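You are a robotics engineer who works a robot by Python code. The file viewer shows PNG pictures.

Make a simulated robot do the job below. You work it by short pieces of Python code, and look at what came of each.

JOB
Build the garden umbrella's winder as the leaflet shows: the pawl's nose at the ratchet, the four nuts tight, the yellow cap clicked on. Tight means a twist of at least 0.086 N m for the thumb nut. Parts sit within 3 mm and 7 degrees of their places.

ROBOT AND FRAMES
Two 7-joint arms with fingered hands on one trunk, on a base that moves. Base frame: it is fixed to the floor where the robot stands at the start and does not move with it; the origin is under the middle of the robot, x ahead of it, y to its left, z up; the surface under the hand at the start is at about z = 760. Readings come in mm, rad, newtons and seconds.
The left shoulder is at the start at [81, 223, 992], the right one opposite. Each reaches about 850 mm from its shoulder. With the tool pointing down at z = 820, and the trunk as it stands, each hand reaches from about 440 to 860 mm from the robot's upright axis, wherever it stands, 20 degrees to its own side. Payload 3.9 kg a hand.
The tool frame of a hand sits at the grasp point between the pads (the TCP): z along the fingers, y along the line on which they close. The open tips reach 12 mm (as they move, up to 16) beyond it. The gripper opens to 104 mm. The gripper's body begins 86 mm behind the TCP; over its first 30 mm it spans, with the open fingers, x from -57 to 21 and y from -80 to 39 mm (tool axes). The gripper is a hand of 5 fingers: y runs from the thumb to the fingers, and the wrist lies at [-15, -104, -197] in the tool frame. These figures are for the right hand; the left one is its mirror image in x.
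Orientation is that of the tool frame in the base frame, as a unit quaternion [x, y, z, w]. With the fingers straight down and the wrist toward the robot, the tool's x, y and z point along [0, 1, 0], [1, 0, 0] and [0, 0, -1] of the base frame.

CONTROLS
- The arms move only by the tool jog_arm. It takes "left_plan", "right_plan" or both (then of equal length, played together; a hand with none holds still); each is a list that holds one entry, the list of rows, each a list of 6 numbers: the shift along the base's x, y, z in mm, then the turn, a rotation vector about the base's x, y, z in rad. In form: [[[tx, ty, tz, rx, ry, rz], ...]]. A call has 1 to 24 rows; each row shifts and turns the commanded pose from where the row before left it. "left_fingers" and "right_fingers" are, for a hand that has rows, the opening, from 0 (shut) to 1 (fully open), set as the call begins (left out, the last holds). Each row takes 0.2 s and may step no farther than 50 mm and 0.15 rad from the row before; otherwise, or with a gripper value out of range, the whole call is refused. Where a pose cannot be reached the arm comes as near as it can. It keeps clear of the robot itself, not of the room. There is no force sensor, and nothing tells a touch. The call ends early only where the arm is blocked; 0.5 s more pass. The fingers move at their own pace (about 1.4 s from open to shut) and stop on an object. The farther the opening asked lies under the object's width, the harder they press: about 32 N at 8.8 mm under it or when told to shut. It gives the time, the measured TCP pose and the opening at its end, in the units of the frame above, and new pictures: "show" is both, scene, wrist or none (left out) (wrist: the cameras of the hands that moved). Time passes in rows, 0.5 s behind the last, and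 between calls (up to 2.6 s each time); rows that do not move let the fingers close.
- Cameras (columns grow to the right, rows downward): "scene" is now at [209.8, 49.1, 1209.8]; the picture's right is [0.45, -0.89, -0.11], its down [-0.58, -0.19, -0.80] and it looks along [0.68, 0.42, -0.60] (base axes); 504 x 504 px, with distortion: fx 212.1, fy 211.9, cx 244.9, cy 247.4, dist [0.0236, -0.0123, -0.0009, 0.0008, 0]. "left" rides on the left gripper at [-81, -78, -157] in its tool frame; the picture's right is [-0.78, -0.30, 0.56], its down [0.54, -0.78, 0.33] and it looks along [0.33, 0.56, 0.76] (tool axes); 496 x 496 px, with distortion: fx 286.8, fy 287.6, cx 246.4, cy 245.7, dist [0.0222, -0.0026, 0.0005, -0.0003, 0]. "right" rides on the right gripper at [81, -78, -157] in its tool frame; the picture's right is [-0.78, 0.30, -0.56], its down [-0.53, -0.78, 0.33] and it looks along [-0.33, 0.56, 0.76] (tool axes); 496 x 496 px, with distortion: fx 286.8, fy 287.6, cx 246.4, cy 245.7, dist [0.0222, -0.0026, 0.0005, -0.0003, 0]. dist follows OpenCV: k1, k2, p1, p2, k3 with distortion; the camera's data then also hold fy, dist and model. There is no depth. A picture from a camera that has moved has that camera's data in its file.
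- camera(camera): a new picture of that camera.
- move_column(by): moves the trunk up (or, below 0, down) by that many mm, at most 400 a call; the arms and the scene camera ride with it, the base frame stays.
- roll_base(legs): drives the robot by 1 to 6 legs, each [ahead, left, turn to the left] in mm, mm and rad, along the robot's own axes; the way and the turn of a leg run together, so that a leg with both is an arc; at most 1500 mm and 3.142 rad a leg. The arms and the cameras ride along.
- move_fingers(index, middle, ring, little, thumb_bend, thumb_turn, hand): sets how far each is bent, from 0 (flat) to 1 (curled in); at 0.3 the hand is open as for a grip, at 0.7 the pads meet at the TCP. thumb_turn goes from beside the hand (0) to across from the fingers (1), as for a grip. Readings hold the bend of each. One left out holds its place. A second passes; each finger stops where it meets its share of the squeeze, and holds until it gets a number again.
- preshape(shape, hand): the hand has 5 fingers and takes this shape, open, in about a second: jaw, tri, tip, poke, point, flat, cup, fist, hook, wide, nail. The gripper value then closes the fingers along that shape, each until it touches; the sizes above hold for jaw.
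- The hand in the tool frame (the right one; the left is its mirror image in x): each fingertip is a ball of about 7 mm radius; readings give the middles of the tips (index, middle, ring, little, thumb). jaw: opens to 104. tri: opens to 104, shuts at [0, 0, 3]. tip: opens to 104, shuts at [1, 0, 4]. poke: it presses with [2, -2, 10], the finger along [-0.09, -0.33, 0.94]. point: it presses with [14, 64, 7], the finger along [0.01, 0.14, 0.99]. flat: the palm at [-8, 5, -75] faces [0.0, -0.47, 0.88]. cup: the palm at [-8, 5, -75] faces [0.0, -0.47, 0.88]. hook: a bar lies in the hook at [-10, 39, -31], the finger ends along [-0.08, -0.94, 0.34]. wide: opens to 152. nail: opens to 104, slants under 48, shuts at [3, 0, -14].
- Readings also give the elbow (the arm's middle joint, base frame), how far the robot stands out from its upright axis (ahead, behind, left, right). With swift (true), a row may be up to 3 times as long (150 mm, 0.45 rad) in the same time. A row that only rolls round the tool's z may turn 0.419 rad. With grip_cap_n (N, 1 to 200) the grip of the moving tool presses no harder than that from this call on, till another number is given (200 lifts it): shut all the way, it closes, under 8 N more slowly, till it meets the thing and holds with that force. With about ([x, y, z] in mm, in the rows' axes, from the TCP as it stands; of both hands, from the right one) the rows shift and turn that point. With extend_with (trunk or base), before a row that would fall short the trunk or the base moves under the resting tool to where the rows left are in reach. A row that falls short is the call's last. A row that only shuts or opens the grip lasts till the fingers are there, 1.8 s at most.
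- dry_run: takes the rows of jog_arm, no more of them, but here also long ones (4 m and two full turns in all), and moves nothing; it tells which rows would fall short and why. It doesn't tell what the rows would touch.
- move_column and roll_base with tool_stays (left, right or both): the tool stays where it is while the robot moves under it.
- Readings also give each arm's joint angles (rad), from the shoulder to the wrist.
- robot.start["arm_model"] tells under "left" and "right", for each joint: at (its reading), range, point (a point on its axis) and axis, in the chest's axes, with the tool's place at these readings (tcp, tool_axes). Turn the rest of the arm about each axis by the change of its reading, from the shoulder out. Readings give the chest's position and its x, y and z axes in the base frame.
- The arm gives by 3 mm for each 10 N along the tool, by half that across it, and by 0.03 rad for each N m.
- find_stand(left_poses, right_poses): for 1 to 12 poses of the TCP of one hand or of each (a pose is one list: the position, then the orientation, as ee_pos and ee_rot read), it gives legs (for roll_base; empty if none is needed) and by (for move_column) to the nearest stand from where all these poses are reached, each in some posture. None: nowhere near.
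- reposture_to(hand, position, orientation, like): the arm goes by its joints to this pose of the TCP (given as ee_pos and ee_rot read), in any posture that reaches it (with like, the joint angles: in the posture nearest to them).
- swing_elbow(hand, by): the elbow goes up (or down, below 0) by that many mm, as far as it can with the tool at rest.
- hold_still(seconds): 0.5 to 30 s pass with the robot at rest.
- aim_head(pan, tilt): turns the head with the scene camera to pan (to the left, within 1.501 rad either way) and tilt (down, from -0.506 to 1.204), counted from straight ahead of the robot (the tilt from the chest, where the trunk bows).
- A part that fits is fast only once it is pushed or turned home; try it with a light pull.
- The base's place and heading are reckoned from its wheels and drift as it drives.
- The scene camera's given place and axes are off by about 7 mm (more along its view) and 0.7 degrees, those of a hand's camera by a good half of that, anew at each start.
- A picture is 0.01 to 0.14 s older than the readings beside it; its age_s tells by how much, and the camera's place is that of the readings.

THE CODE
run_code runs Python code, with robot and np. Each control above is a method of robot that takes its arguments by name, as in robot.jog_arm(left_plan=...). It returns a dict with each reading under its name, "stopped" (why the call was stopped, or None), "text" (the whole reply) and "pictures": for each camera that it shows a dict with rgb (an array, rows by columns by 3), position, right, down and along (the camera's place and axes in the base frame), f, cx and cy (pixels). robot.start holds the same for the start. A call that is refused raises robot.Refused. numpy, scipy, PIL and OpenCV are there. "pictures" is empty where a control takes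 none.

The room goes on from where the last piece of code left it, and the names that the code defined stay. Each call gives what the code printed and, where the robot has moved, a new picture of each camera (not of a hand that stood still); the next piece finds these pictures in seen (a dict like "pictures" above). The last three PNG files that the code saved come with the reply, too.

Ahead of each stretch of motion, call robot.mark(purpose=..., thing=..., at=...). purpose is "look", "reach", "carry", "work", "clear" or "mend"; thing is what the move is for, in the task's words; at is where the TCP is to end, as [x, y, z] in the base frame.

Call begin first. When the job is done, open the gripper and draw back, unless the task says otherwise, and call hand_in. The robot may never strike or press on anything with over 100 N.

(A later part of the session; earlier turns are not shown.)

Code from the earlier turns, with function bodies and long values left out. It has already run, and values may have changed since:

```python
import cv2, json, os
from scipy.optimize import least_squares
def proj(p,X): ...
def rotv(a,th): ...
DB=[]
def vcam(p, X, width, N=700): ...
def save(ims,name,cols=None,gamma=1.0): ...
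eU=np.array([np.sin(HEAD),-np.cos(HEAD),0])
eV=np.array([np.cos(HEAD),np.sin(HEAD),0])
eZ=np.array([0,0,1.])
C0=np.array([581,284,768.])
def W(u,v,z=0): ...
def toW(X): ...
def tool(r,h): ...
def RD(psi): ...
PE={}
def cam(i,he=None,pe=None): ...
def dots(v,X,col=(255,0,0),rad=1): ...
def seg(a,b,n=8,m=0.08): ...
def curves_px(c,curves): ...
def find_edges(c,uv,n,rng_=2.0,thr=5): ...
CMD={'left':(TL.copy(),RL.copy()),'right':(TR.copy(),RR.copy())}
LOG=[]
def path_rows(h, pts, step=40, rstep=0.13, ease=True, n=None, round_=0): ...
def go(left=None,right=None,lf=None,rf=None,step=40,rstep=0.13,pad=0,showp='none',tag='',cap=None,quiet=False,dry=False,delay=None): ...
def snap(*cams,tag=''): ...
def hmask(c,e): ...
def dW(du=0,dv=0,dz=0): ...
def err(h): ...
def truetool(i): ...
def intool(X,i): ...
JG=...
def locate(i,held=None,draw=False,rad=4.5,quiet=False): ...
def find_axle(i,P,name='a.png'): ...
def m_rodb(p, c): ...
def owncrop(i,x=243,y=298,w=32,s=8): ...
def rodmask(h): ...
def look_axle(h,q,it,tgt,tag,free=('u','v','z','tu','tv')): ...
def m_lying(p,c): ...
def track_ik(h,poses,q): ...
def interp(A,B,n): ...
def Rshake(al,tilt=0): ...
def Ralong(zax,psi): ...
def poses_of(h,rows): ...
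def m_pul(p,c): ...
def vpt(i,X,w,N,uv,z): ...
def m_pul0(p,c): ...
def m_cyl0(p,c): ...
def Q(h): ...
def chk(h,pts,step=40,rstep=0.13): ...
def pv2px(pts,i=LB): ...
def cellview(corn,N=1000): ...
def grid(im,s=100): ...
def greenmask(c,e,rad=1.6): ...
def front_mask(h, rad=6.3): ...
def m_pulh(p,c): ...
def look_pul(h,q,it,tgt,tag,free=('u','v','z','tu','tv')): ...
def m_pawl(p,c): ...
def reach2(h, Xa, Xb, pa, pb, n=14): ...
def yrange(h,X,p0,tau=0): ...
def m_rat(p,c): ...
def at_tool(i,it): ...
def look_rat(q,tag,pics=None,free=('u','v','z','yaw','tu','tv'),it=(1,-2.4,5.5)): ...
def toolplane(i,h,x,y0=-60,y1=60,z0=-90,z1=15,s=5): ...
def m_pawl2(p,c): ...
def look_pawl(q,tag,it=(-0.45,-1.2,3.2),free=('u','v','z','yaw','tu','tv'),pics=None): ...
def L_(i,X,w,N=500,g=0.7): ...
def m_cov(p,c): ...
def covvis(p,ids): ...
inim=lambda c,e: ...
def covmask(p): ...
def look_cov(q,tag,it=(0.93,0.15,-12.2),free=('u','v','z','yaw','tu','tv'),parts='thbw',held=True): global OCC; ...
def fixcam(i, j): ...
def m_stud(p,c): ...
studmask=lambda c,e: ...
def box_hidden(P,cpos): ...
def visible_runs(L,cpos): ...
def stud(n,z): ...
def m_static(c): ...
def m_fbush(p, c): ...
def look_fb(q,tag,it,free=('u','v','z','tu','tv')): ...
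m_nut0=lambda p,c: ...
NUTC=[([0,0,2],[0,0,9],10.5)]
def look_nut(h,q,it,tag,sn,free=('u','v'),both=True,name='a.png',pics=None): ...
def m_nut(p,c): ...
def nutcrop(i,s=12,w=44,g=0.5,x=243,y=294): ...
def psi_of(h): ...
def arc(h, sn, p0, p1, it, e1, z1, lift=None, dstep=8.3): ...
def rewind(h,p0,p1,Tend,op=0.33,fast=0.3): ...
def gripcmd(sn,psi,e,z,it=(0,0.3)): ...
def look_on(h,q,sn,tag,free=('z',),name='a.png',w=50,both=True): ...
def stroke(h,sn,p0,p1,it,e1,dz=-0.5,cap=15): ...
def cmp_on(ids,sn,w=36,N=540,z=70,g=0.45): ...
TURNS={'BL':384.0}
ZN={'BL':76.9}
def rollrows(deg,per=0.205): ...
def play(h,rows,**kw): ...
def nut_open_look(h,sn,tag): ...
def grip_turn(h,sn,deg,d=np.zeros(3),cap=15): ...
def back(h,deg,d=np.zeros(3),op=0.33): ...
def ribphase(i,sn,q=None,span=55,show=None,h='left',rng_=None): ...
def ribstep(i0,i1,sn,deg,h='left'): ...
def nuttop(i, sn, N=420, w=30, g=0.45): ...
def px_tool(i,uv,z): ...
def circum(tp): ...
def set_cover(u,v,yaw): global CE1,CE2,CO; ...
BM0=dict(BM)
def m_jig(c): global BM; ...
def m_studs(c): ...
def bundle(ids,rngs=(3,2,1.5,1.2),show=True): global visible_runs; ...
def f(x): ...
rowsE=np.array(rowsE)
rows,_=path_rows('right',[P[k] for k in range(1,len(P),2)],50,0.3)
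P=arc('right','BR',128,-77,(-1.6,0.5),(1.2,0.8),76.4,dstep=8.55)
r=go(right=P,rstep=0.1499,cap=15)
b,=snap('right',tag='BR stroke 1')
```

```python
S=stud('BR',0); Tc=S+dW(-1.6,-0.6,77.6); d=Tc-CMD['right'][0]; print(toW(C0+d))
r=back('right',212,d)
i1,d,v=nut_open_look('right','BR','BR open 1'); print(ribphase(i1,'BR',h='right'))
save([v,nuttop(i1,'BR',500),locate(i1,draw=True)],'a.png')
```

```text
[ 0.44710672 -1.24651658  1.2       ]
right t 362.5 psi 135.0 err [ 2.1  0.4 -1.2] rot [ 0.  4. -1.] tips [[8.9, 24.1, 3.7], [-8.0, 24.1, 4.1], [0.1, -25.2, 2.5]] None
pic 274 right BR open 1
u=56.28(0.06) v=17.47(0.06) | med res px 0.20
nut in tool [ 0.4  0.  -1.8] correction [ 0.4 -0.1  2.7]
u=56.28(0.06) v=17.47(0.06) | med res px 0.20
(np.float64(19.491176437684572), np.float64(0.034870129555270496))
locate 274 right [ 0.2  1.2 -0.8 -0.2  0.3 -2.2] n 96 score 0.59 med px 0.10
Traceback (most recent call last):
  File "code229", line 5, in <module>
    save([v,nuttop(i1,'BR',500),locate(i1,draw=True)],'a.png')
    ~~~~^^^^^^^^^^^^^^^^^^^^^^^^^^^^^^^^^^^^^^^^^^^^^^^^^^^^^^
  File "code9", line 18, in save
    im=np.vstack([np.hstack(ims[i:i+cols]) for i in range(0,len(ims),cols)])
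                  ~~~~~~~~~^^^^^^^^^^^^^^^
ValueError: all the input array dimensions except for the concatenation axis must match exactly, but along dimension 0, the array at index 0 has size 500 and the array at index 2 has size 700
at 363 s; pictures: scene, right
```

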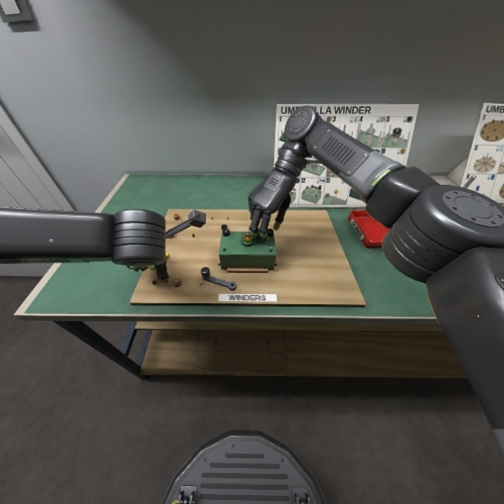

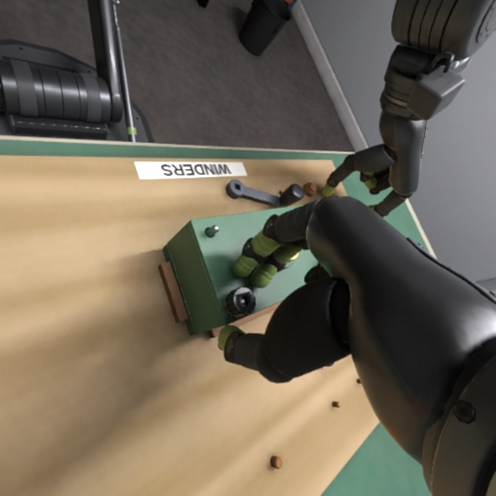

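```python
vv=locate(i1,draw=True)
save([v,nuttop(i1,'BR',500),cv2.resize(vv['rgb'],(500,500),interpolation=cv2.INTER_AREA)],'a.png'); print(toW(truetool(i1)[0]),toW(CMD['right'][0]))
```

```text
locate 274 right [ 0.2  1.2 -0.8 -0.2  0.3 -2.2] n 96 score 0.59 med px 0.10
[56.04611169 17.72289436 75.63317126] [55.07776136 16.99002875 77.6       ]
at 363 s; pictures: a.png
```

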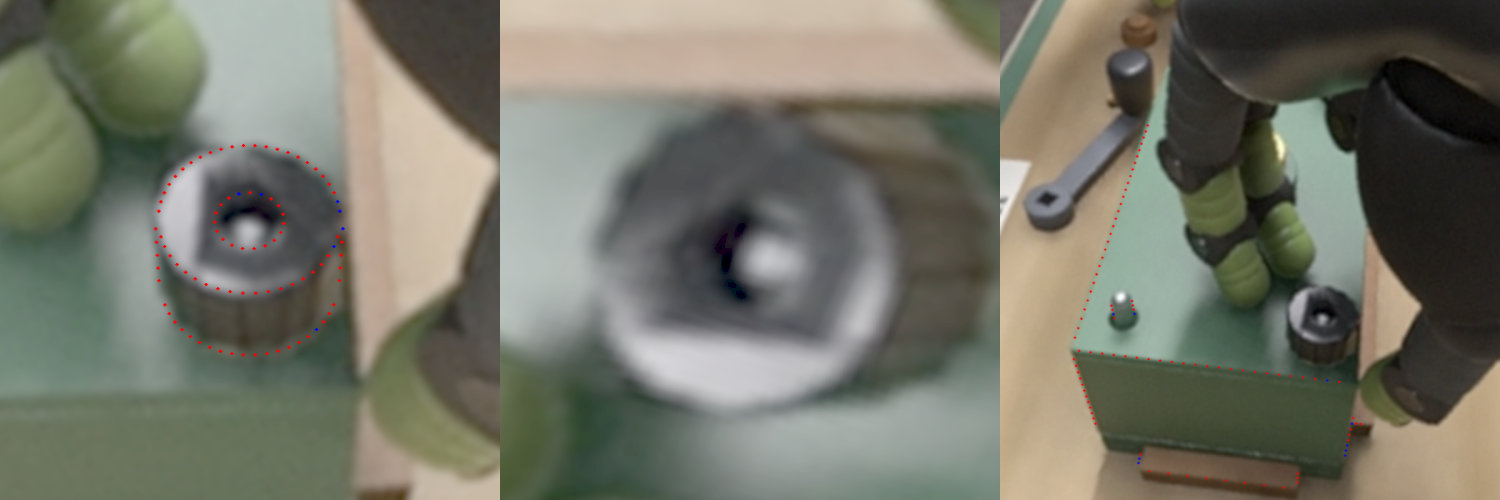

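```python
def grip_turn2(h,sn,deg,d=np.zeros(3),cap=15):
    rows=[list(d)+[0,0,0]]+rollrows(-6,0.035)+rollrows(-(deg-6),0.2045)
    assert len(rows)<=24,len(rows)
    r=play(h,rows,**{h+'_fingers':0.0},grip_cap_n=cap); TURNS[sn]+=deg-3; ZN[sn]-=deg/360*1.0; print('circum',circum(r[h+'_fingertips'])); return r
d=dW(0.3,-0.1,0.0)
r=grip_turn2('right','BR',240,d)
b,=snap('right',tag='BR stroke 2'); locate(b,('right',NUTC)); print(toW(truetool(b)[0]),'stud in tool',intool(stud('BR',75.4),b))
save([nutcrop(b,x=240,y=300)]+cmp_on([b],'BR',N=528),'a.png')
```

```text
right t 369.1 psi -105.0 err [ 0.3 -0.2  0.8] rot [ 4. -0. -2.] tips [[7.7, 12.0, 3.5], [-9.1, 10.5, 2.9], [-0.9, -13.6, 2.8]] None
circum [ 0.2  0.7 13.5]
pic 275 right BR stroke 2
locate 275 right [ 1.3  0.  -2.5 -2.8  1.1 -3.8] n 93 score 0.49 med px 0.14
[55.82924464 18.00001895 75.90463959] stud in tool [-0.17028459  0.92732043  0.50379925]
at 369 s; pictures: scene, right, a.png
```

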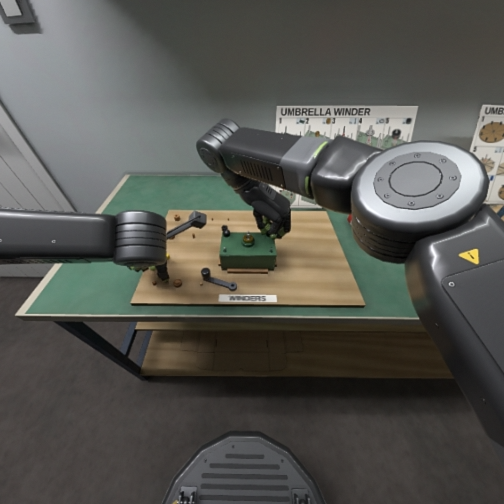

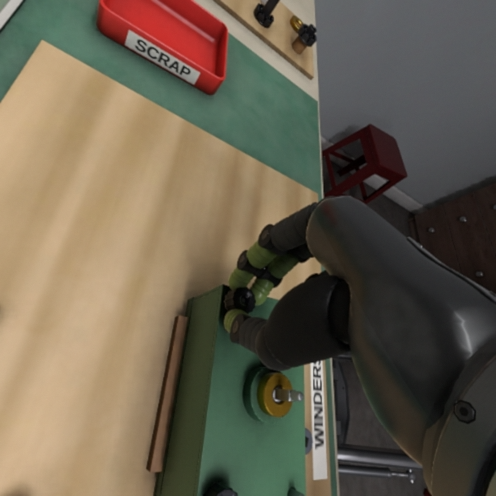

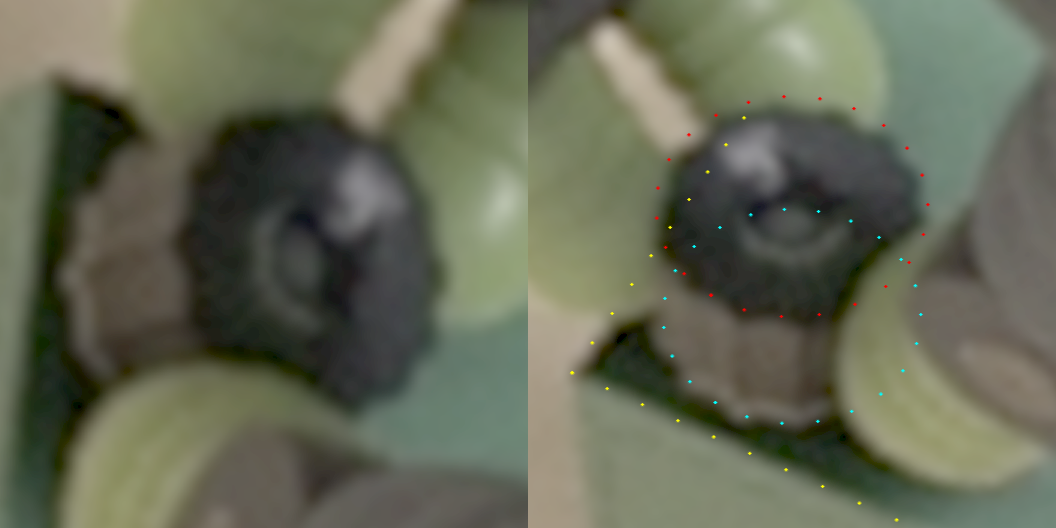

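```python
r=back('right',240)
i2,d,v=nut_open_look('right','BR','BR open 2'); ribstep(i1,i2,'BR',240,h='right'); print(toW(truetool(i2)[0]),ZN,TURNS)
save([v,nuttop(i1,'BR',500),nuttop(i2,'BR',500)],'a.png')
```

```text
right t 373.6 psi 135.0 err [-0.3  1.5  3.3] rot [17. -3. -3.] tips [[7.4, 16.5, 1.8], [-8.7, 22.7, 2.6], [-0.4, -24.1, 3.3]] None
pic 276 right BR open 2
u=56.62(0.20) v=17.43(0.13) | med res px 0.28
nut in tool [ 1.8 -0.5  4.2] correction [ 1.7 -0.8 -3.4]
u=55.81(0.07) v=17.49(0.06) | med res px 0.21
u=56.62(0.20) v=17.43(0.13) | med res px 0.28
ribs 19.4 (0.035) -> 24.8 (0.019); nut lags the stroke by -11.7 mod 25.7
[55.08281718 18.3931749  81.032869  ] {'BL': 74.8, 'BR': 76.76388888888889} {'BL': 1178.0, 'BR': 442.0}
at 374 s; pictures: scene, right, a.png
```

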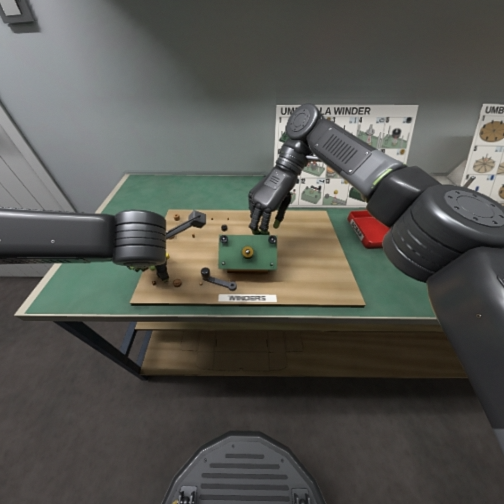

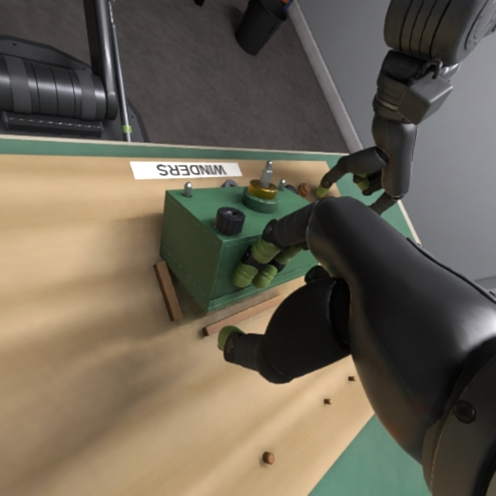

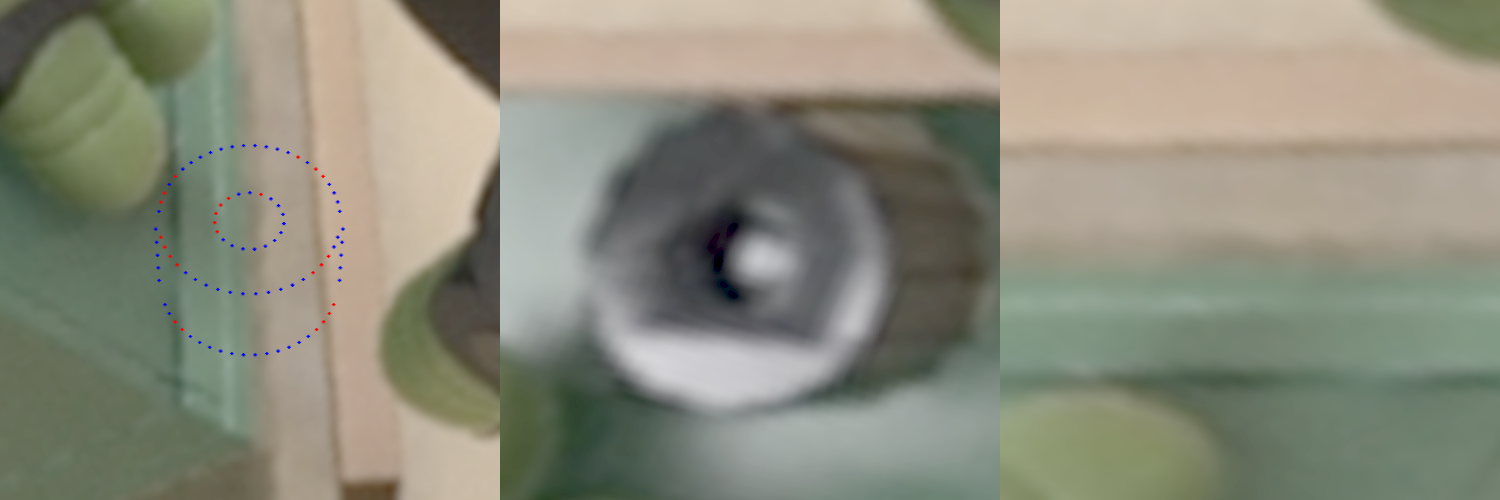

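```python
s_,a,b=snap('scene','left','right',tag='tipped')
print(DB[b]['read']['text'][:1500] if 'text' in DB[b]['read'] else DB[b]['read'])
v1=vcam(cam(b),W(10,-20,45),230,900); v1['rgb']=(255*(v1['rgb']/255.)**.7).astype(np.uint8)
v2=vcam(cam(s_),W(0,-20,45),260,900); v2['rgb']=(255*(v2['rgb']/255.)**.8).astype(np.uint8)
save([v1,v2],'a.png'); save([cv2.resize(DB[a]['rgb'],None,fx=1.5,fy=1.5,interpolation=cv2.INTER_CUBIC)],'b.png')
print(JG)
```

```text
pic 277 scene tipped
pic 278 left tipped
pic 279 right tipped
{'stopped': None, 't': 373.6, 'left_ee_pos': [487.5, 480.9, 785.5], 'left_ee_rot': [0.357, 0.934, -0.002, 0.002], 'left_gripper_width': 37.2, 'left_shape': 'tri', 'left_bend': [0.57, 0.57, 0.95, 0.96, 0.55, 1.0], 'left_fingertips': [[-8.4, 23.3, 4.0], [8.7, 25.9, 3.6], [25.3, -7.2, -55.1], [36.7, -8.4, -62.3], [0.0, -25.1, 2.6]], 'left_joint angles': [2.147, 0.726, -1.991, 2.08, 1.105, -1.573, 2.077], 'left_elbow': [267.4, 668.8, 1067.6], 'right_ee_pos': [606.9, 232.0, 848.9], 'right_ee_rot': [-0.445, 0.896, 0.007, 0.005], 'right_gripper_width': 34.1, 'right_shape': 'tri', 'right_bend': [0.66, 0.58, 0.95, 0.96, 0.56, 1.0], 'right_fingertips': [[7.4, 16.5, 1.8], [-8.7, 22.7, 2.6], [-24.8, -6.3, -54.4], [-37.0, -8.3, -62.1], [-0.4, -24.1, 3.3]], 'right_joint angles': [1.89, 0.108, -1.492, 0.574, 2.182, -1.831, -1.772], 'right_elbow': [438.3, 19.1, 1017.0], "right joints allow a turn about the tool's z of": [4.363, -0.175], 'trunk travel left (down, up)': [-125.0, 266.0], 'robot x, y, heading': [2.2, 199.7, 0.143], 'stands out': [749.0, 438.0, 502.0, 305.0], 'chest position': [44.7, 207.4, 1002.1], 'chest axes': [[0.9588, 0.1341, -0.2503], [-0.1389, 0.9903, -0.0015], [0.2477, 0.0362, 0.9682]], 'head pan, tilt': [0.002, 0.548]}
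{'zj': np.float64(12.62456665019), 'a': np.float64(49.87527586195728), 'b0': 40, 'b1': np.float64(47.46521943257284), 'c': np.float64(24.978451419959793), 'd0': 67, 'd1': np.float64(74.32553843302242), 'ju': np.float64(0.09567795642103183), 'jv': np.float64(0.14633149145207333), 'jyaw': np.float64(-0.052271772239499685)}
at 374 s; pictures: a.png, b.png
```

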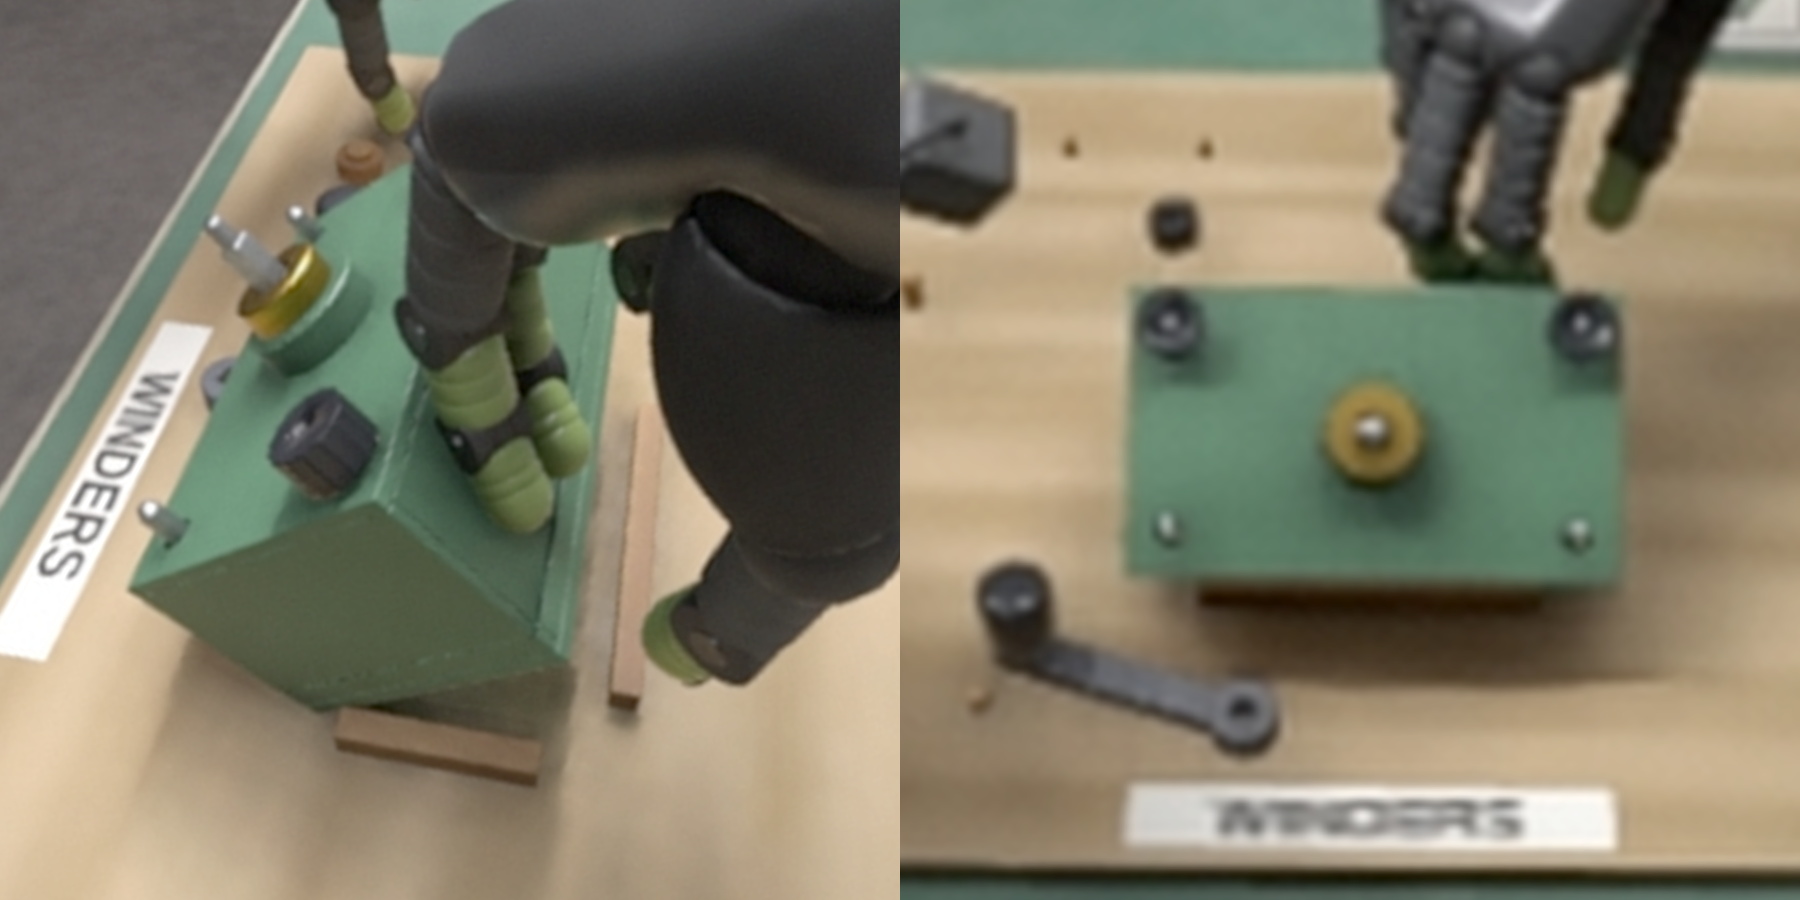

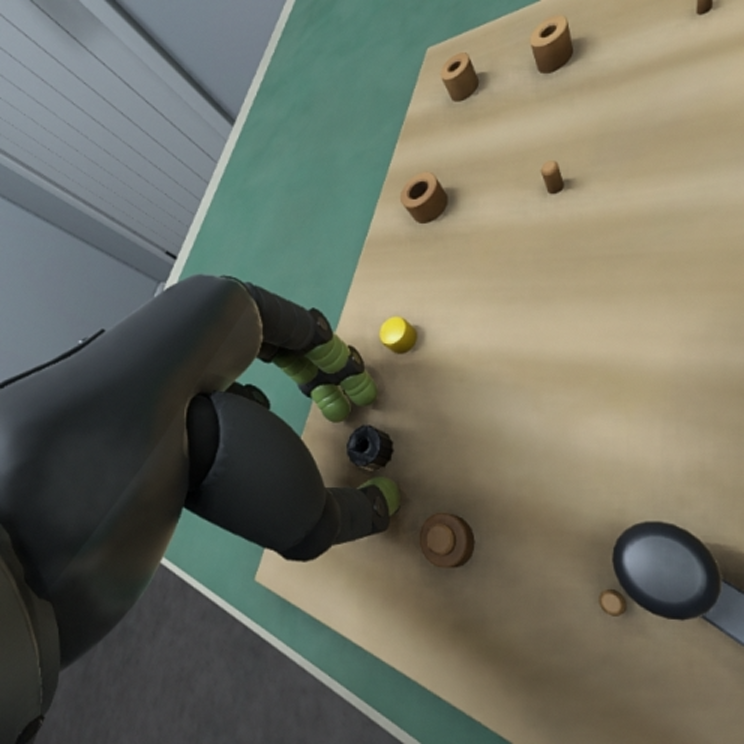

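```python
def boxpose(x):
    # x: du,dv,dz of the bottom front edge's middle, tilt (deg, top toward the robot), yaw, roll
    R=rotv(eZ,np.radians(x[4]))@rotv(eU,np.radians(x[3]))@rotv(eV,np.radians(x[5])); o=W(x[0],x[1],x[2])
    return lambda a,b,z: o+R@(a*eU+(b+38.8)*eV+(z-5.0)*eZ)
def box_edges(x):
    F=boxpose(x); A,B,Z=65.9,38.9,63.9
    return [seg(F(A,B,Z),F(A,-B,Z),24,.05),seg(F(A,-B,Z),F(A,-B,8),18,.05),seg(F(A,B,Z),F(A,B,16),14,.05),seg(F(65.7,38.8,5),F(65.7,-38.8,5),20,.08),seg(F(65.7,38.8,5),F(-30,38.8,5),20,.05),seg(F(A,-B,Z),F(20,-B,Z),14,.05),seg(F(A,B,Z),F(40,B,Z),8,.05)]
pts=[((65.9,38.9,63.9),(383,503)),((65.9,-38.9,63.9),(132,585)),((65.7,38.8,5),(563,663)),((65.7,-38.8,5),(318,711))]
pts2=[((65.9,38.9,63.9),(1622-900,293)),((65.9,-38.9,63.9),(1620-900,581)),((-65.9,38.9,63.9),(1132-900,287)),((-65.9,-38.9,63.9),(1125-900,575))]
def f(x):
    F=boxpose(x); return np.r_[np.concatenate([proj(v1,F(*p)[None])[0]-q for p,q in pts])/2,(x[0]-2)/1.0,x[4]/1.0,x[5]/0.5]
xb=least_squares(f,[2,-46,5,30,0,0]).x; print(xb.round(2),f(xb).round(1))
ib=b; pe=np.zeros(6); 
for rg in (3,2,1.5,1.2):
    c=cam(ib,pe=pe); cm=lambda x,c: box_edges(x)+[L for L in m_jig(c)]
    L=cm(xb,c); uv,n=curves_px(c,L); e,w=find_edges(c,uv,n,rg); P=np.vstack(L); nb=len(np.vstack(box_edges(xb))); Pw=np.array([toW(p) for p in P])
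    ok=np.ones(len(P),bool); ok[nb:]=((Pw[nb:,0]>66)&(Pw[nb:,1]>-36))|((Pw[nb:,1]>28)&(Pw[nb:,0]>-20)); w=w*ok*inim(c,uv)
    def g(y): return np.r_[w*((proj(cam(ib,pe=y[6:]),np.vstack(cm(y[:6],c)))-e)*n).sum(1)/0.3,y[6:]/np.array([1,1,1,2,2,2.]),(y[0]-2)/1.0,y[4]/1.0,y[5]/0.5]
    y=least_squares(g,np.r_[xb,pe],loss='cauchy').x; xb=y[:6]; pe=y[6:]
PE[ib]=pe; print(xb.round(2),pe.round(1))
v=vcam(cam(ib),W(40,-15,45),170,1000); v['rgb']=(255*(v['rgb']/255.)**.7).astype(np.uint8); P=np.vstack(cm(xb,c)); dots(v,P[w>0]); dots(v,P[w==0],(0,0,255))
T,R=truetool(ib); tips=np.array(DB[ib]['read']['right_fingertips']); TP=T+tips@R.T; print([toW(p).round(1) for p in TP]); dots(v,TP,(0,255,255))
F=boxpose(xb); nrm=(F(0,1,5)-F(0,0,5)); up=F(0,0,6)-F(0,0,5)
print('tips off wall, below top',[(((p-F(0,38.9,63.9))@nrm).round(1),((p-F(0,38.9,63.9))@up).round(1)) for p in TP[[0,1,4]]], toW(F(0,38.9,63.9)),toW(F(0,38.8,5)))
save([v],'a.png'); print(BM0['u'],BM0['v'],BM0['yaw'])
```

```text
[  1.25 -42.55   2.44  39.13  -1.11   0.13] [-0.5 -1.   1.1  1.2  1.1  0.4 -2.  -0.2 -0.8 -1.1  0.3]
[  3.28 -42.85   6.53  39.29  -0.98   0.62] [ 0.1  0.3 -0.3 -0.4  0.1 -0.5]
[array([48.3,  1.7, 78.9]), array([32.6,  8.7, 78.3]), array([ 42.7,  40.3, 135.3]), array([ 35.7,  50.3, 143.2]), array([71.6, 35.8, 77.1])]
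tips off wall, below top [(np.float64(3.1), np.float64(-31.1)), (np.float64(8.1), np.float64(-36.0)), (np.float64(28.8), np.float64(-54.1))] [  4.31274789 -20.01735783 101.32007901] [ 4.31136595 17.20481718 55.67219094]
2.272330401164902 -10.180021344981448 0.471886334198962
at 374 s; pictures: a.png
```

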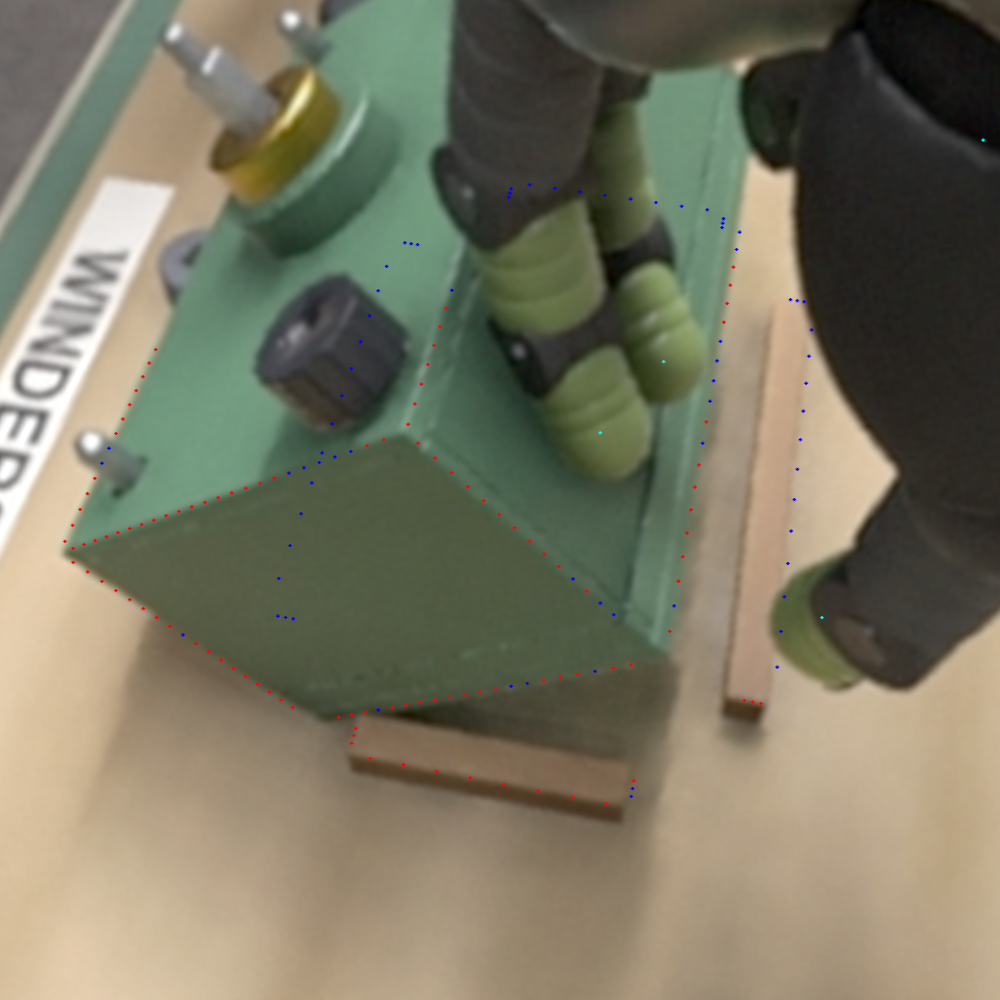

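```python
IT=np.array([8.9,24.1,3.7]); EOF_=dW(1,1,1)
def tip_pose(th,u,psi,tilt,push=0,h=30,off=7.0):
    F=boxpose([2.2,-50+7.4*np.tan(np.radians(th))-push,5.1,th,0,0]); tip=F(u-2.2,38.9+off,5+h)
    R=rotv(eU,-np.radians(tilt))@RD(psi); return tip-R@IT-EOF_,R
PH1=[tip_pose(38,47,133,0,off=9,h=28),tip_pose(37.5,36,120,1,off=8.5,h=29),tip_pose(37,20,103,3,off=7.5),tip_pose(36,5,90,5)]
PH2=[tip_pose(th,5,90,tl,push=p) for th,tl,p in ((33,6,0.3),(30,7,0.6),(27,8,0.9),(24,9,1.2),(21,10,1.5),(18,11,1.5),(15,12,1.5),(12,13,1.5))]
PH3=[tip_pose(th,5,90,tl,push=p) for th,tl,p in ((9,14,1.5),(6,15,1.5),(3,15,1.5),(0,15,1.5))]
print(toW(CMD['right'][0]))
for T,R in PH1+PH2+PH3: print(toW(T).round(1),'tip',toW(T+R@IT+EOF_).round(1),'z',toW(C0+R[:,2]).round(2))
rows,_=path_rows('right',PH1+PH2+PH3,50,0.5); print(robot.dry_run(right_plan=[rows])['text'])
```

```text
[55.37776136 16.89002875 77.6       ]
[57.6 28.8 83.2] tip [47.   6.9 80.5] z [ 0.  0. -1.]
[51.4 25.2 82.9] tip [36.   6.4 80.6] z [ 0.   -0.02 -1.  ]
[40.5 18.8 82.3] tip [20.   5.6 80.3] z [ 0.   -0.05 -1.  ]
[28.1 14.5 81.1] tip [ 5.   6.3 79.2] z [-0.   -0.09 -1.  ]
[28.1 17.4 78.1] tip [ 5.   9.2 76.4] z [-0.   -0.1  -0.99]
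[28.1 20.3 75. ] tip [ 5.  12.  73.4] z [-0.   -0.12 -0.99]
[28.1 23.  71.7] tip [ 5.  14.7 70.3] z [-0.   -0.14 -0.99]
[28.1 25.6 68.2] tip [ 5.  17.3 67. ] z [ 0.   -0.16 -0.99]
[28.1 28.1 64.6] tip [ 5.  19.7 63.5] z [-0.   -0.17 -0.98]
[28.1 30.6 60.7] tip [ 5.  22.2 59.8] z [ 0.   -0.19 -0.98]
[28.1 33.  56.8] tip [ 5.  24.5 56. ] z [-0.   -0.21 -0.98]
[28.1 35.2 52.7] tip [ 5.  26.7 52.1] z [-0.   -0.22 -0.97]
[28.1 37.2 48.4] tip [ 5.  28.6 48. ] z [-0.   -0.24 -0.97]
[28.1 38.9 44.1] tip [ 5.  30.4 43.8] z [-0.   -0.26 -0.97]
[28.1 40.5 39.8] tip [ 5.  31.9 39.5] z [-0.   -0.26 -0.97]
[28.1 41.8 35.4] tip [ 5.  33.2 35.1] z [-0.   -0.26 -0.97]
every row is in reach
right fingertips at the last pose, as now bent (base frame): [[617.0, 277.0, 802.0], [631.0, 286.0, 797.0], [666.0, 259.0, 849.0], [678.0, 260.0, 853.0], [629.0, 236.0, 800.0]]
at 374 s; pictures: scene
```

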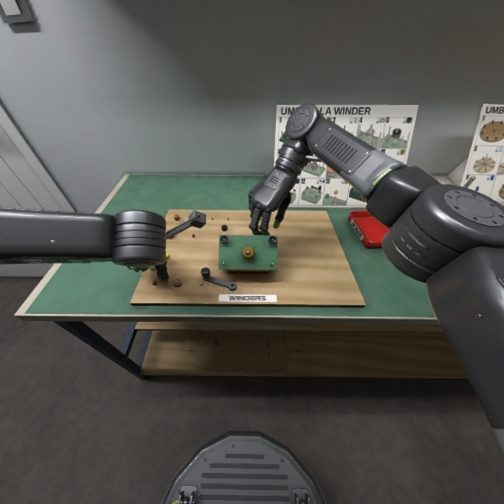

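```python
robot.mark(purpose='mend',thing='the tipped winder',at=[float(x) for x in PH1[-1][0]])
r=go(right=PH1,step=3.5,rstep=0.08)
def fitbox(ib,xb,edges,draw=True,name='a.png',view=None,rngs=(4,3,2,1.5,1.2)):
    pe=np.zeros(6)
    for rg in rngs:
        c=cam(ib,pe=pe); cm=lambda x,c: edges(x)+[L for L in m_jig(c)]
        L=cm(xb,c); uv,n=curves_px(c,L); e,w=find_edges(c,uv,n,rg); P=np.vstack(L); nb=len(np.vstack(edges(xb))); Pw=np.array([toW(p) for p in P])
        ok=np.ones(len(P),bool); ok[nb:]=((Pw[nb:,0]>66)&(Pw[nb:,1]>-36)); w=w*ok*inim(c,uv)*hmask(c,uv)
        def g(y): return np.r_[w*((proj(cam(ib,pe=y[6:]),np.vstack(cm(y[:6],c)))-e)*n).sum(1)/0.3,y[6:]/np.array([1,1,1,2,2,2.]),(y[0]-2.2)/0.8,(y[2]-5.1)/0.3,y[4]/1.0,y[5]/0.3]
        y=least_squares(g,np.r_[xb,pe],loss='cauchy').x; xb=y[:6]; pe=y[6:]
    PE[ib]=pe; print('box',xb.round(2),'pe',pe.round(1))
    v=vcam(cam(ib),W(35,-10,45) if view is None else view,180,950); v['rgb']=(255*(v['rgb']/255.)**.7).astype(np.uint8); P=np.vstack(cm(xb,c)); dots(v,P[w>0]); dots(v,P[w==0],(0,0,255))
    T,R=truetool(ib); tips=np.array(DB[ib]['read'][DB[ib]['cam']+'_fingertips']); TP=T+tips@R.T; dots(v,TP[[0,1,4]],(0,255,255))
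    F=boxpose(xb); nrm=(F(0,1,5)-F(0,0,5)); up=F(0,0,6)-F(0,0,5)
    print('tips off wall, below top',[(float(((p-F(0,38.9,63.9))@nrm).round(1)),float(((p-F(0,38.9,63.9))@up).round(1))) for p in TP[[0,1,4]]],'index',toW(TP[0]).round(1))
    return xb,v
b,=snap('right',tag='mend 1'); xb1,v=fitbox(b,np.array([2.2,-44.5,5.1,36,0,0]),box_edges); save([v],'a.png')
```

```text
right t 377.8 W [29.1 17.1 82.1] psi 90.0 tilt 4.7 w 35.6 q [1.906, 0.36, -1.548, 1.089, 2.164, -1.274, -0.874] stopped None
   err(meas-cmd) uvz [1.  2.7 1. ] rot mrad [10. -4. -0.] tips [[8.7, 24.2, 3.9], [-7.5, 24.4, 3.3], [-0.4, -24.1, 3.3]]
pic 280 right mend 1
box [  3.34 -41.23   5.14  43.31   0.73  -1.73] pe [-1.3  0.6 -1.6  0.4  0.1 -0.4]
tips off wall, below top [(7.0, -39.3), (18.3, -50.9), (12.7, -47.0)] index [ 4.1  6.9 77.5]
at 378 s; pictures: scene, right, a.png
```

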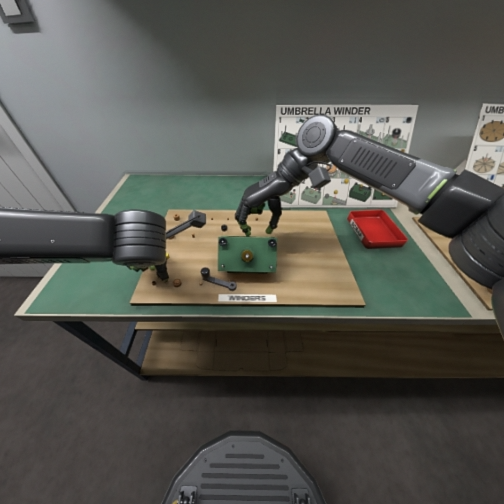

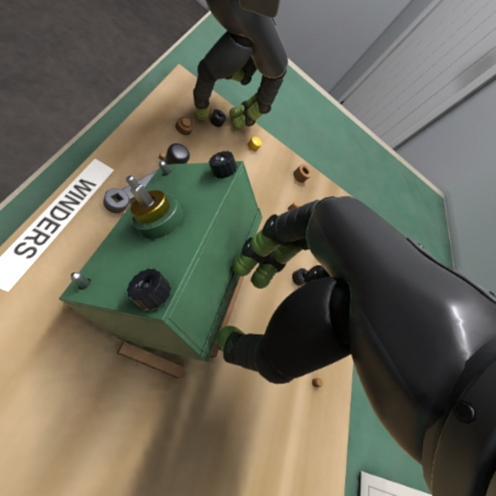

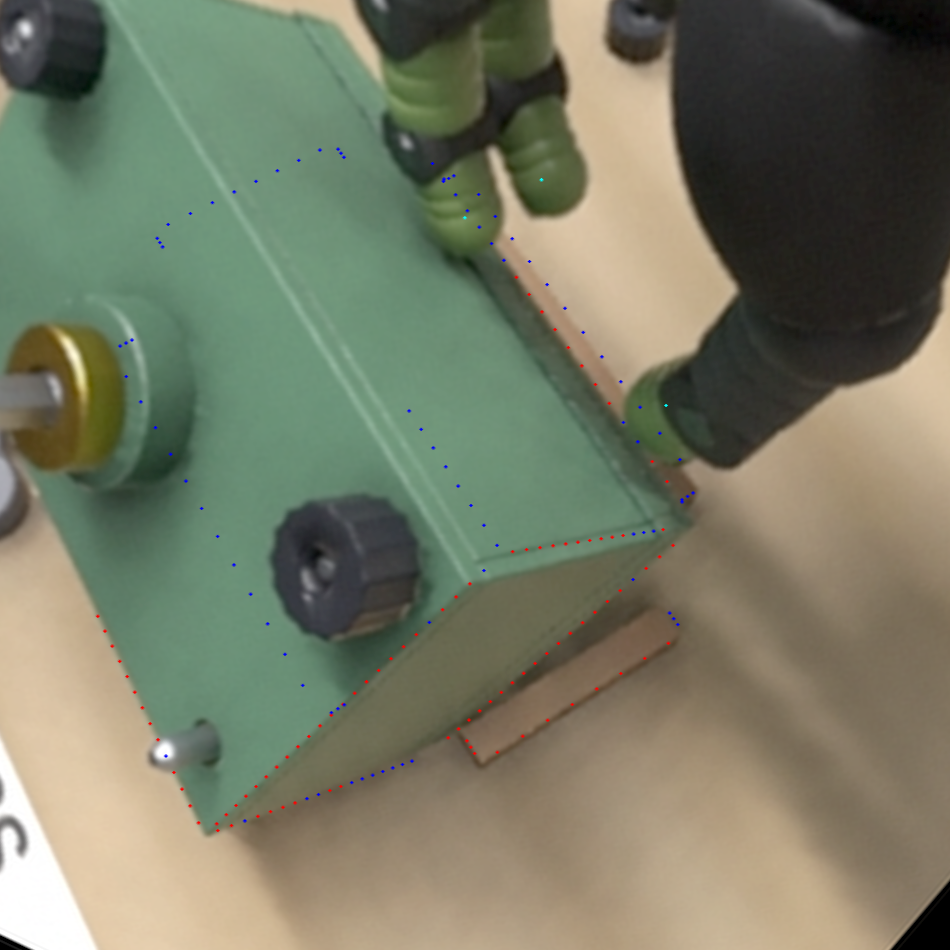

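```python
s_,=snap('scene',tag='mend 1')
v1=vcam(cam(280),W(5,-25,65),215,1000); v1['rgb']=(255*(v1['rgb']/255.)**.7).astype(np.uint8)
v2=vcam(cam(s_),W(0,-20,55),230,900)
save([v1],'a.png'); v3=vcam(cam(280),W(5,5,72),60,800); v3['rgb']=(255*(v3['rgb']/255.)**.6).astype(np.uint8); save([v3],'b.png'); save([v2],'c.png')
```

```text
pic 281 scene mend 1
at 378 s; pictures: a.png, b.png, c.png
```

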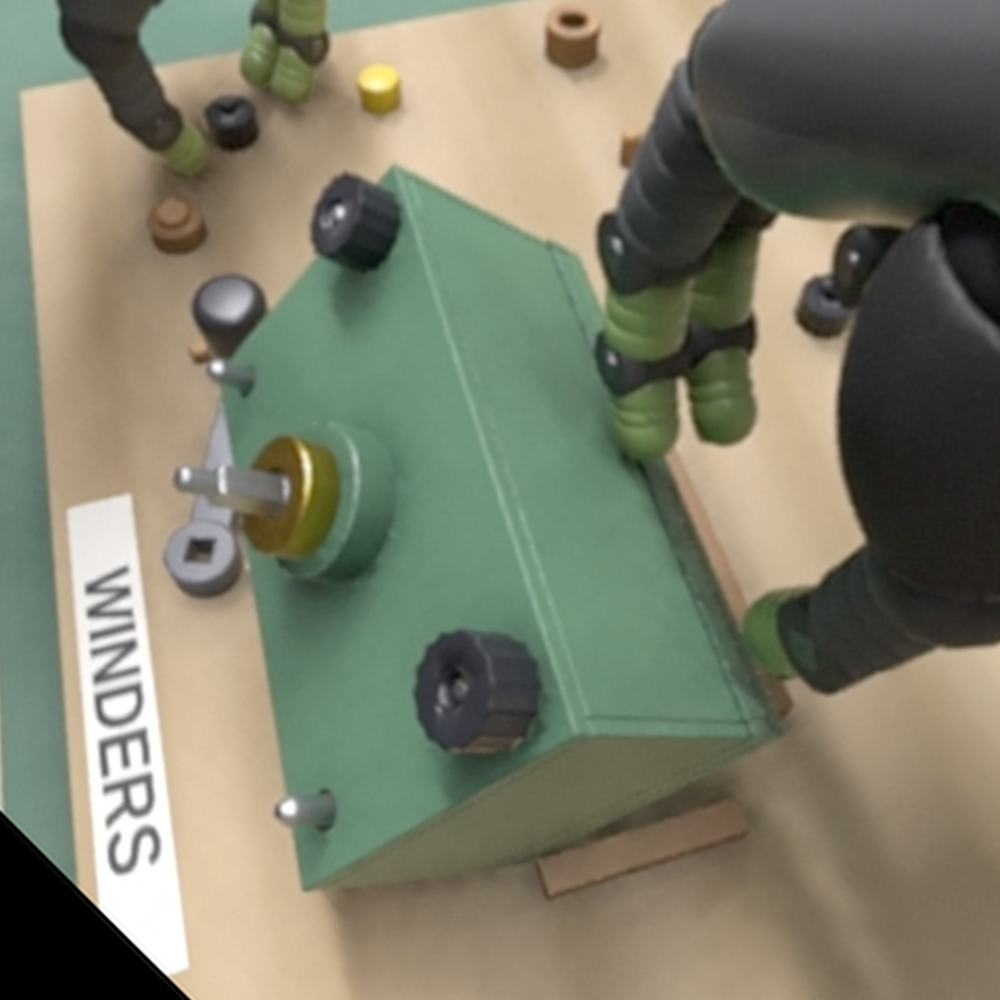

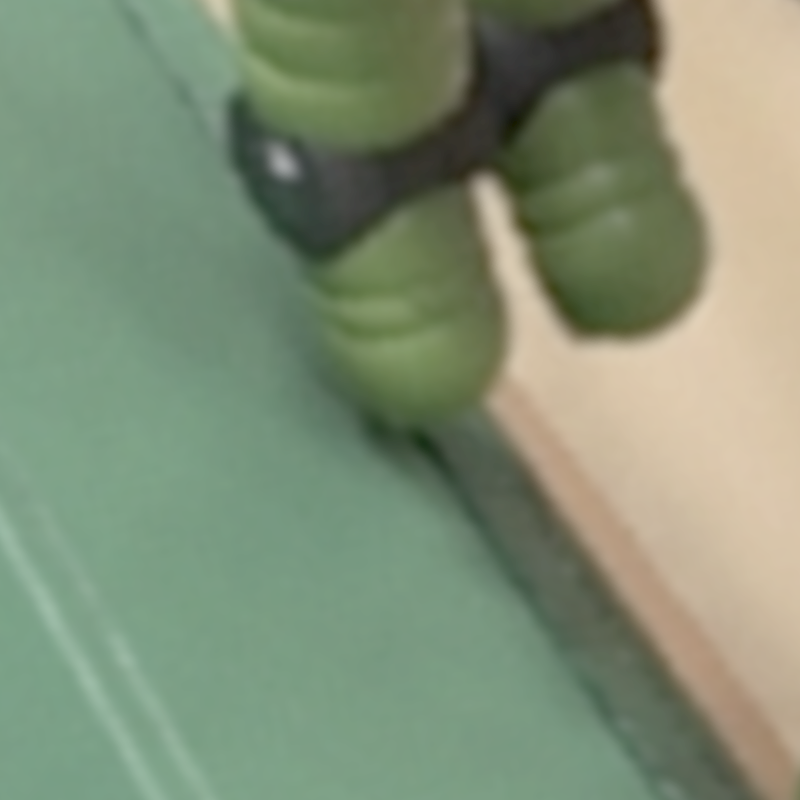

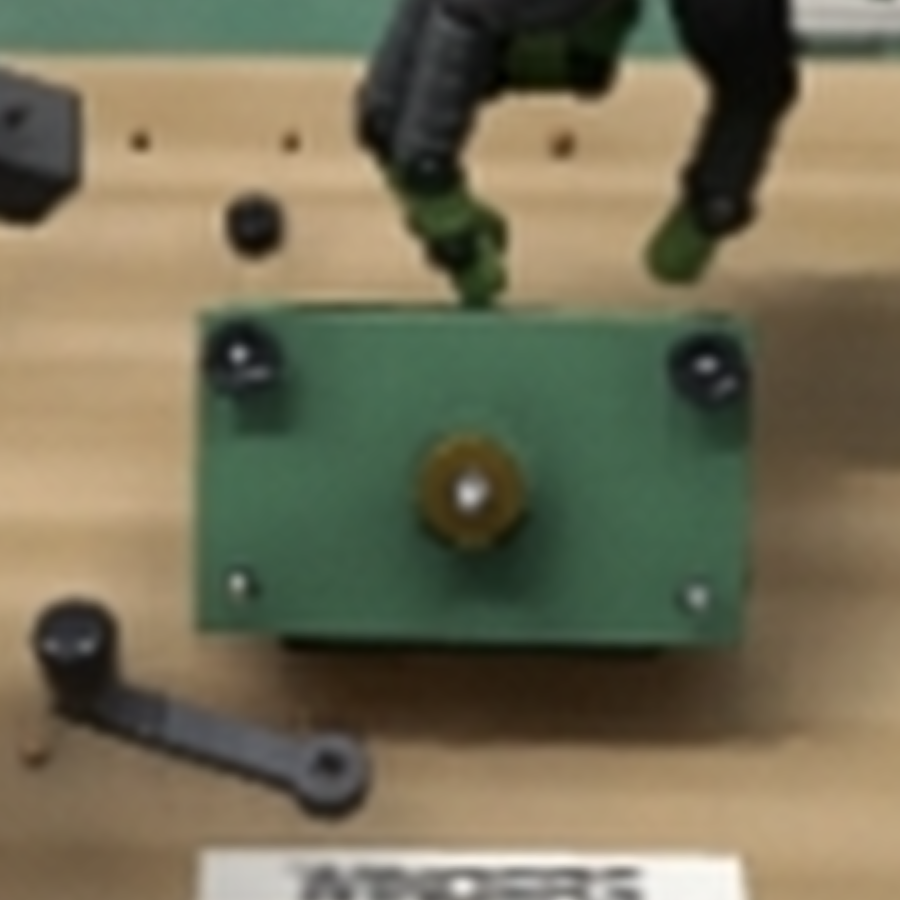

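```python
pts=[((65.9,38.9,63.9),(580,733)),((65.9,-38.9,63.9),(304,890)),((65.7,38.8,5),(779,733)),((-65.9,38.9,63.9),(393,165)),((-65.7,38.8,5),(576,255)),((-54,-27,73.5),(216,370)),((54,-27,73.5),(287,811)),((0,0,100),(184,479))]
def f(x):
    F=boxpose(x); return np.r_[np.concatenate([proj(v1,F(*p)[None])[0]-q for p,q in pts])/2,(x[0]-2)/2.0,x[5]/0.5]
xb=least_squares(f,[2,-42,5,43,0,0]).x; print(xb.round(2),f(xb).round(1))
def box_edges2(x):
    F=boxpose(x); A,B,Z=65.9,38.9,63.9
    return [seg(F(A,B,Z),F(A,-B,Z),24,.05),seg(F(A,-B,Z),F(A,-B,30),10,.05),seg(F(65.7,38.8,5),F(65.7,-10,5),14,.08),seg(F(65.7,38.8,5),F(15,38.8,5),12,.05),seg(F(-65.7,38.8,5),F(-35,38.8,5),8,.05),seg(F(A,-B,Z),F(-A,-B,Z),30,.05),seg(F(-A,-B,Z),F(-A,5,Z),12,.05),seg(F(-A,B,Z),F(-A,B,18),14,.05)]
xb1,v=fitbox(280,xb,box_edges2,view=W(5,-25,65),rngs=(2,1.5,1.2)); save([v],'a.png')
F=boxpose(xb1); print('front wall at bar height',[toW(F(0,-38.9,z)).round(1) for z in (5,15,16,17)],'top back',toW(F(0,38.9,63.9)).round(1),'com?',[toW(F(0,0,z)).round(1) for z in (30,35,40,45)])
```

```text
[  1.48 -37.73   2.2   48.26  -0.81   0.11] [-1.5  0.2  0.9  0.5 -0.   0.7  0.2 -1.5 -1.3 -0.7 -0.6  2.  -0.8  0.7
  2.9 -1.8 -0.3  0.2]
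box [  1.34 -38.17   5.07  47.43  -1.15   0.45] pe [-0.3  0.3  1.9 -0.6  0.1 -0.2]
tips off wall, below top [(9.4, -41.4), (19.8, -53.8), (15.8, -48.9)] index [ 4.5  7.8 81. ]
front wall at bar height [array([  1.3, -38.2,   5. ]), array([  1.3, -45.6,  11.8]), array([  1.3, -46.3,  12.4]), array([  1.3, -47.1,  13.1])] top back [  2.  -29.  102.1] com? [array([  1.7, -30.3,  50.6]), array([  1.7, -34. ,  53.9]), array([  1.6, -37.7,  57.3]), array([  1.6, -41.4,  60.7])]
at 378 s; pictures: a.png
```

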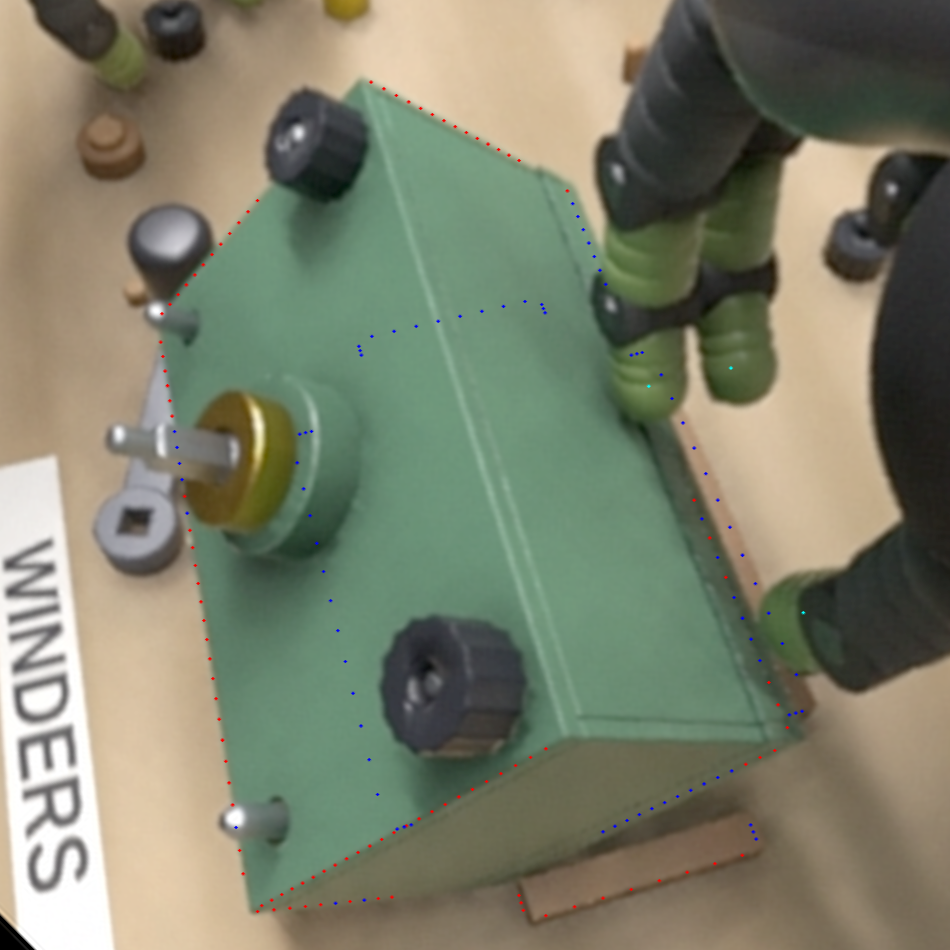

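```python
def tipcmd(): T,R=CMD['right']; return T+R@IT
def swing(tip0,piv,dth,dr,tilt,dv=0):
    p=toW(tip0); q=np.array([p[1]-piv[0],p[2]-piv[1]]); r0=np.linalg.norm(q); a=np.arctan2(q[1],q[0])-np.radians(dth)
    tip=W(p[0],piv[0]+dv+(r0+dr)*np.cos(a),piv[1]+(r0+dr)*np.sin(a)); R=rotv(eU,-np.radians(tilt))@RD(90); return tip-R@IT,R
t0=tipcmd(); print(toW(t0))
P=[swing(t0,(-40.5,4.0),d_,0.9*d_/15,5+3*d_/15) for d_ in np.arange(1.5,15.1,1.5)]
robot.mark(purpose='mend',thing='the tipped winder',at=[float(x) for x in P[-1][0]])
r=go(right=P,step=4)
b,=snap('right',tag='mend 2'); v1=vcam(cam(b),W(5,-20,60),215,1000); v1['rgb']=(255*(v1['rgb']/255.)**.7).astype(np.uint8); save([v1],'a.png')
```

```text
[ 4.          5.26659656 78.1559207 ]
right t 380.0 W [29.1 35.1 67.2] psi 89.9 tilt 7.8 w 35.6 q [1.869, 0.276, -1.536, 0.895, 2.183, -1.353, -0.953] stopped None
   err(meas-cmd) uvz [1.  2.2 0.4] rot mrad [ 8. -3. -2.] tips [[8.9, 25.8, 4.2], [-7.5, 24.4, 3.3], [-0.4, -24.1, 3.3]]
pic 282 right mend 2
at 380 s; pictures: scene, right, a.png
```

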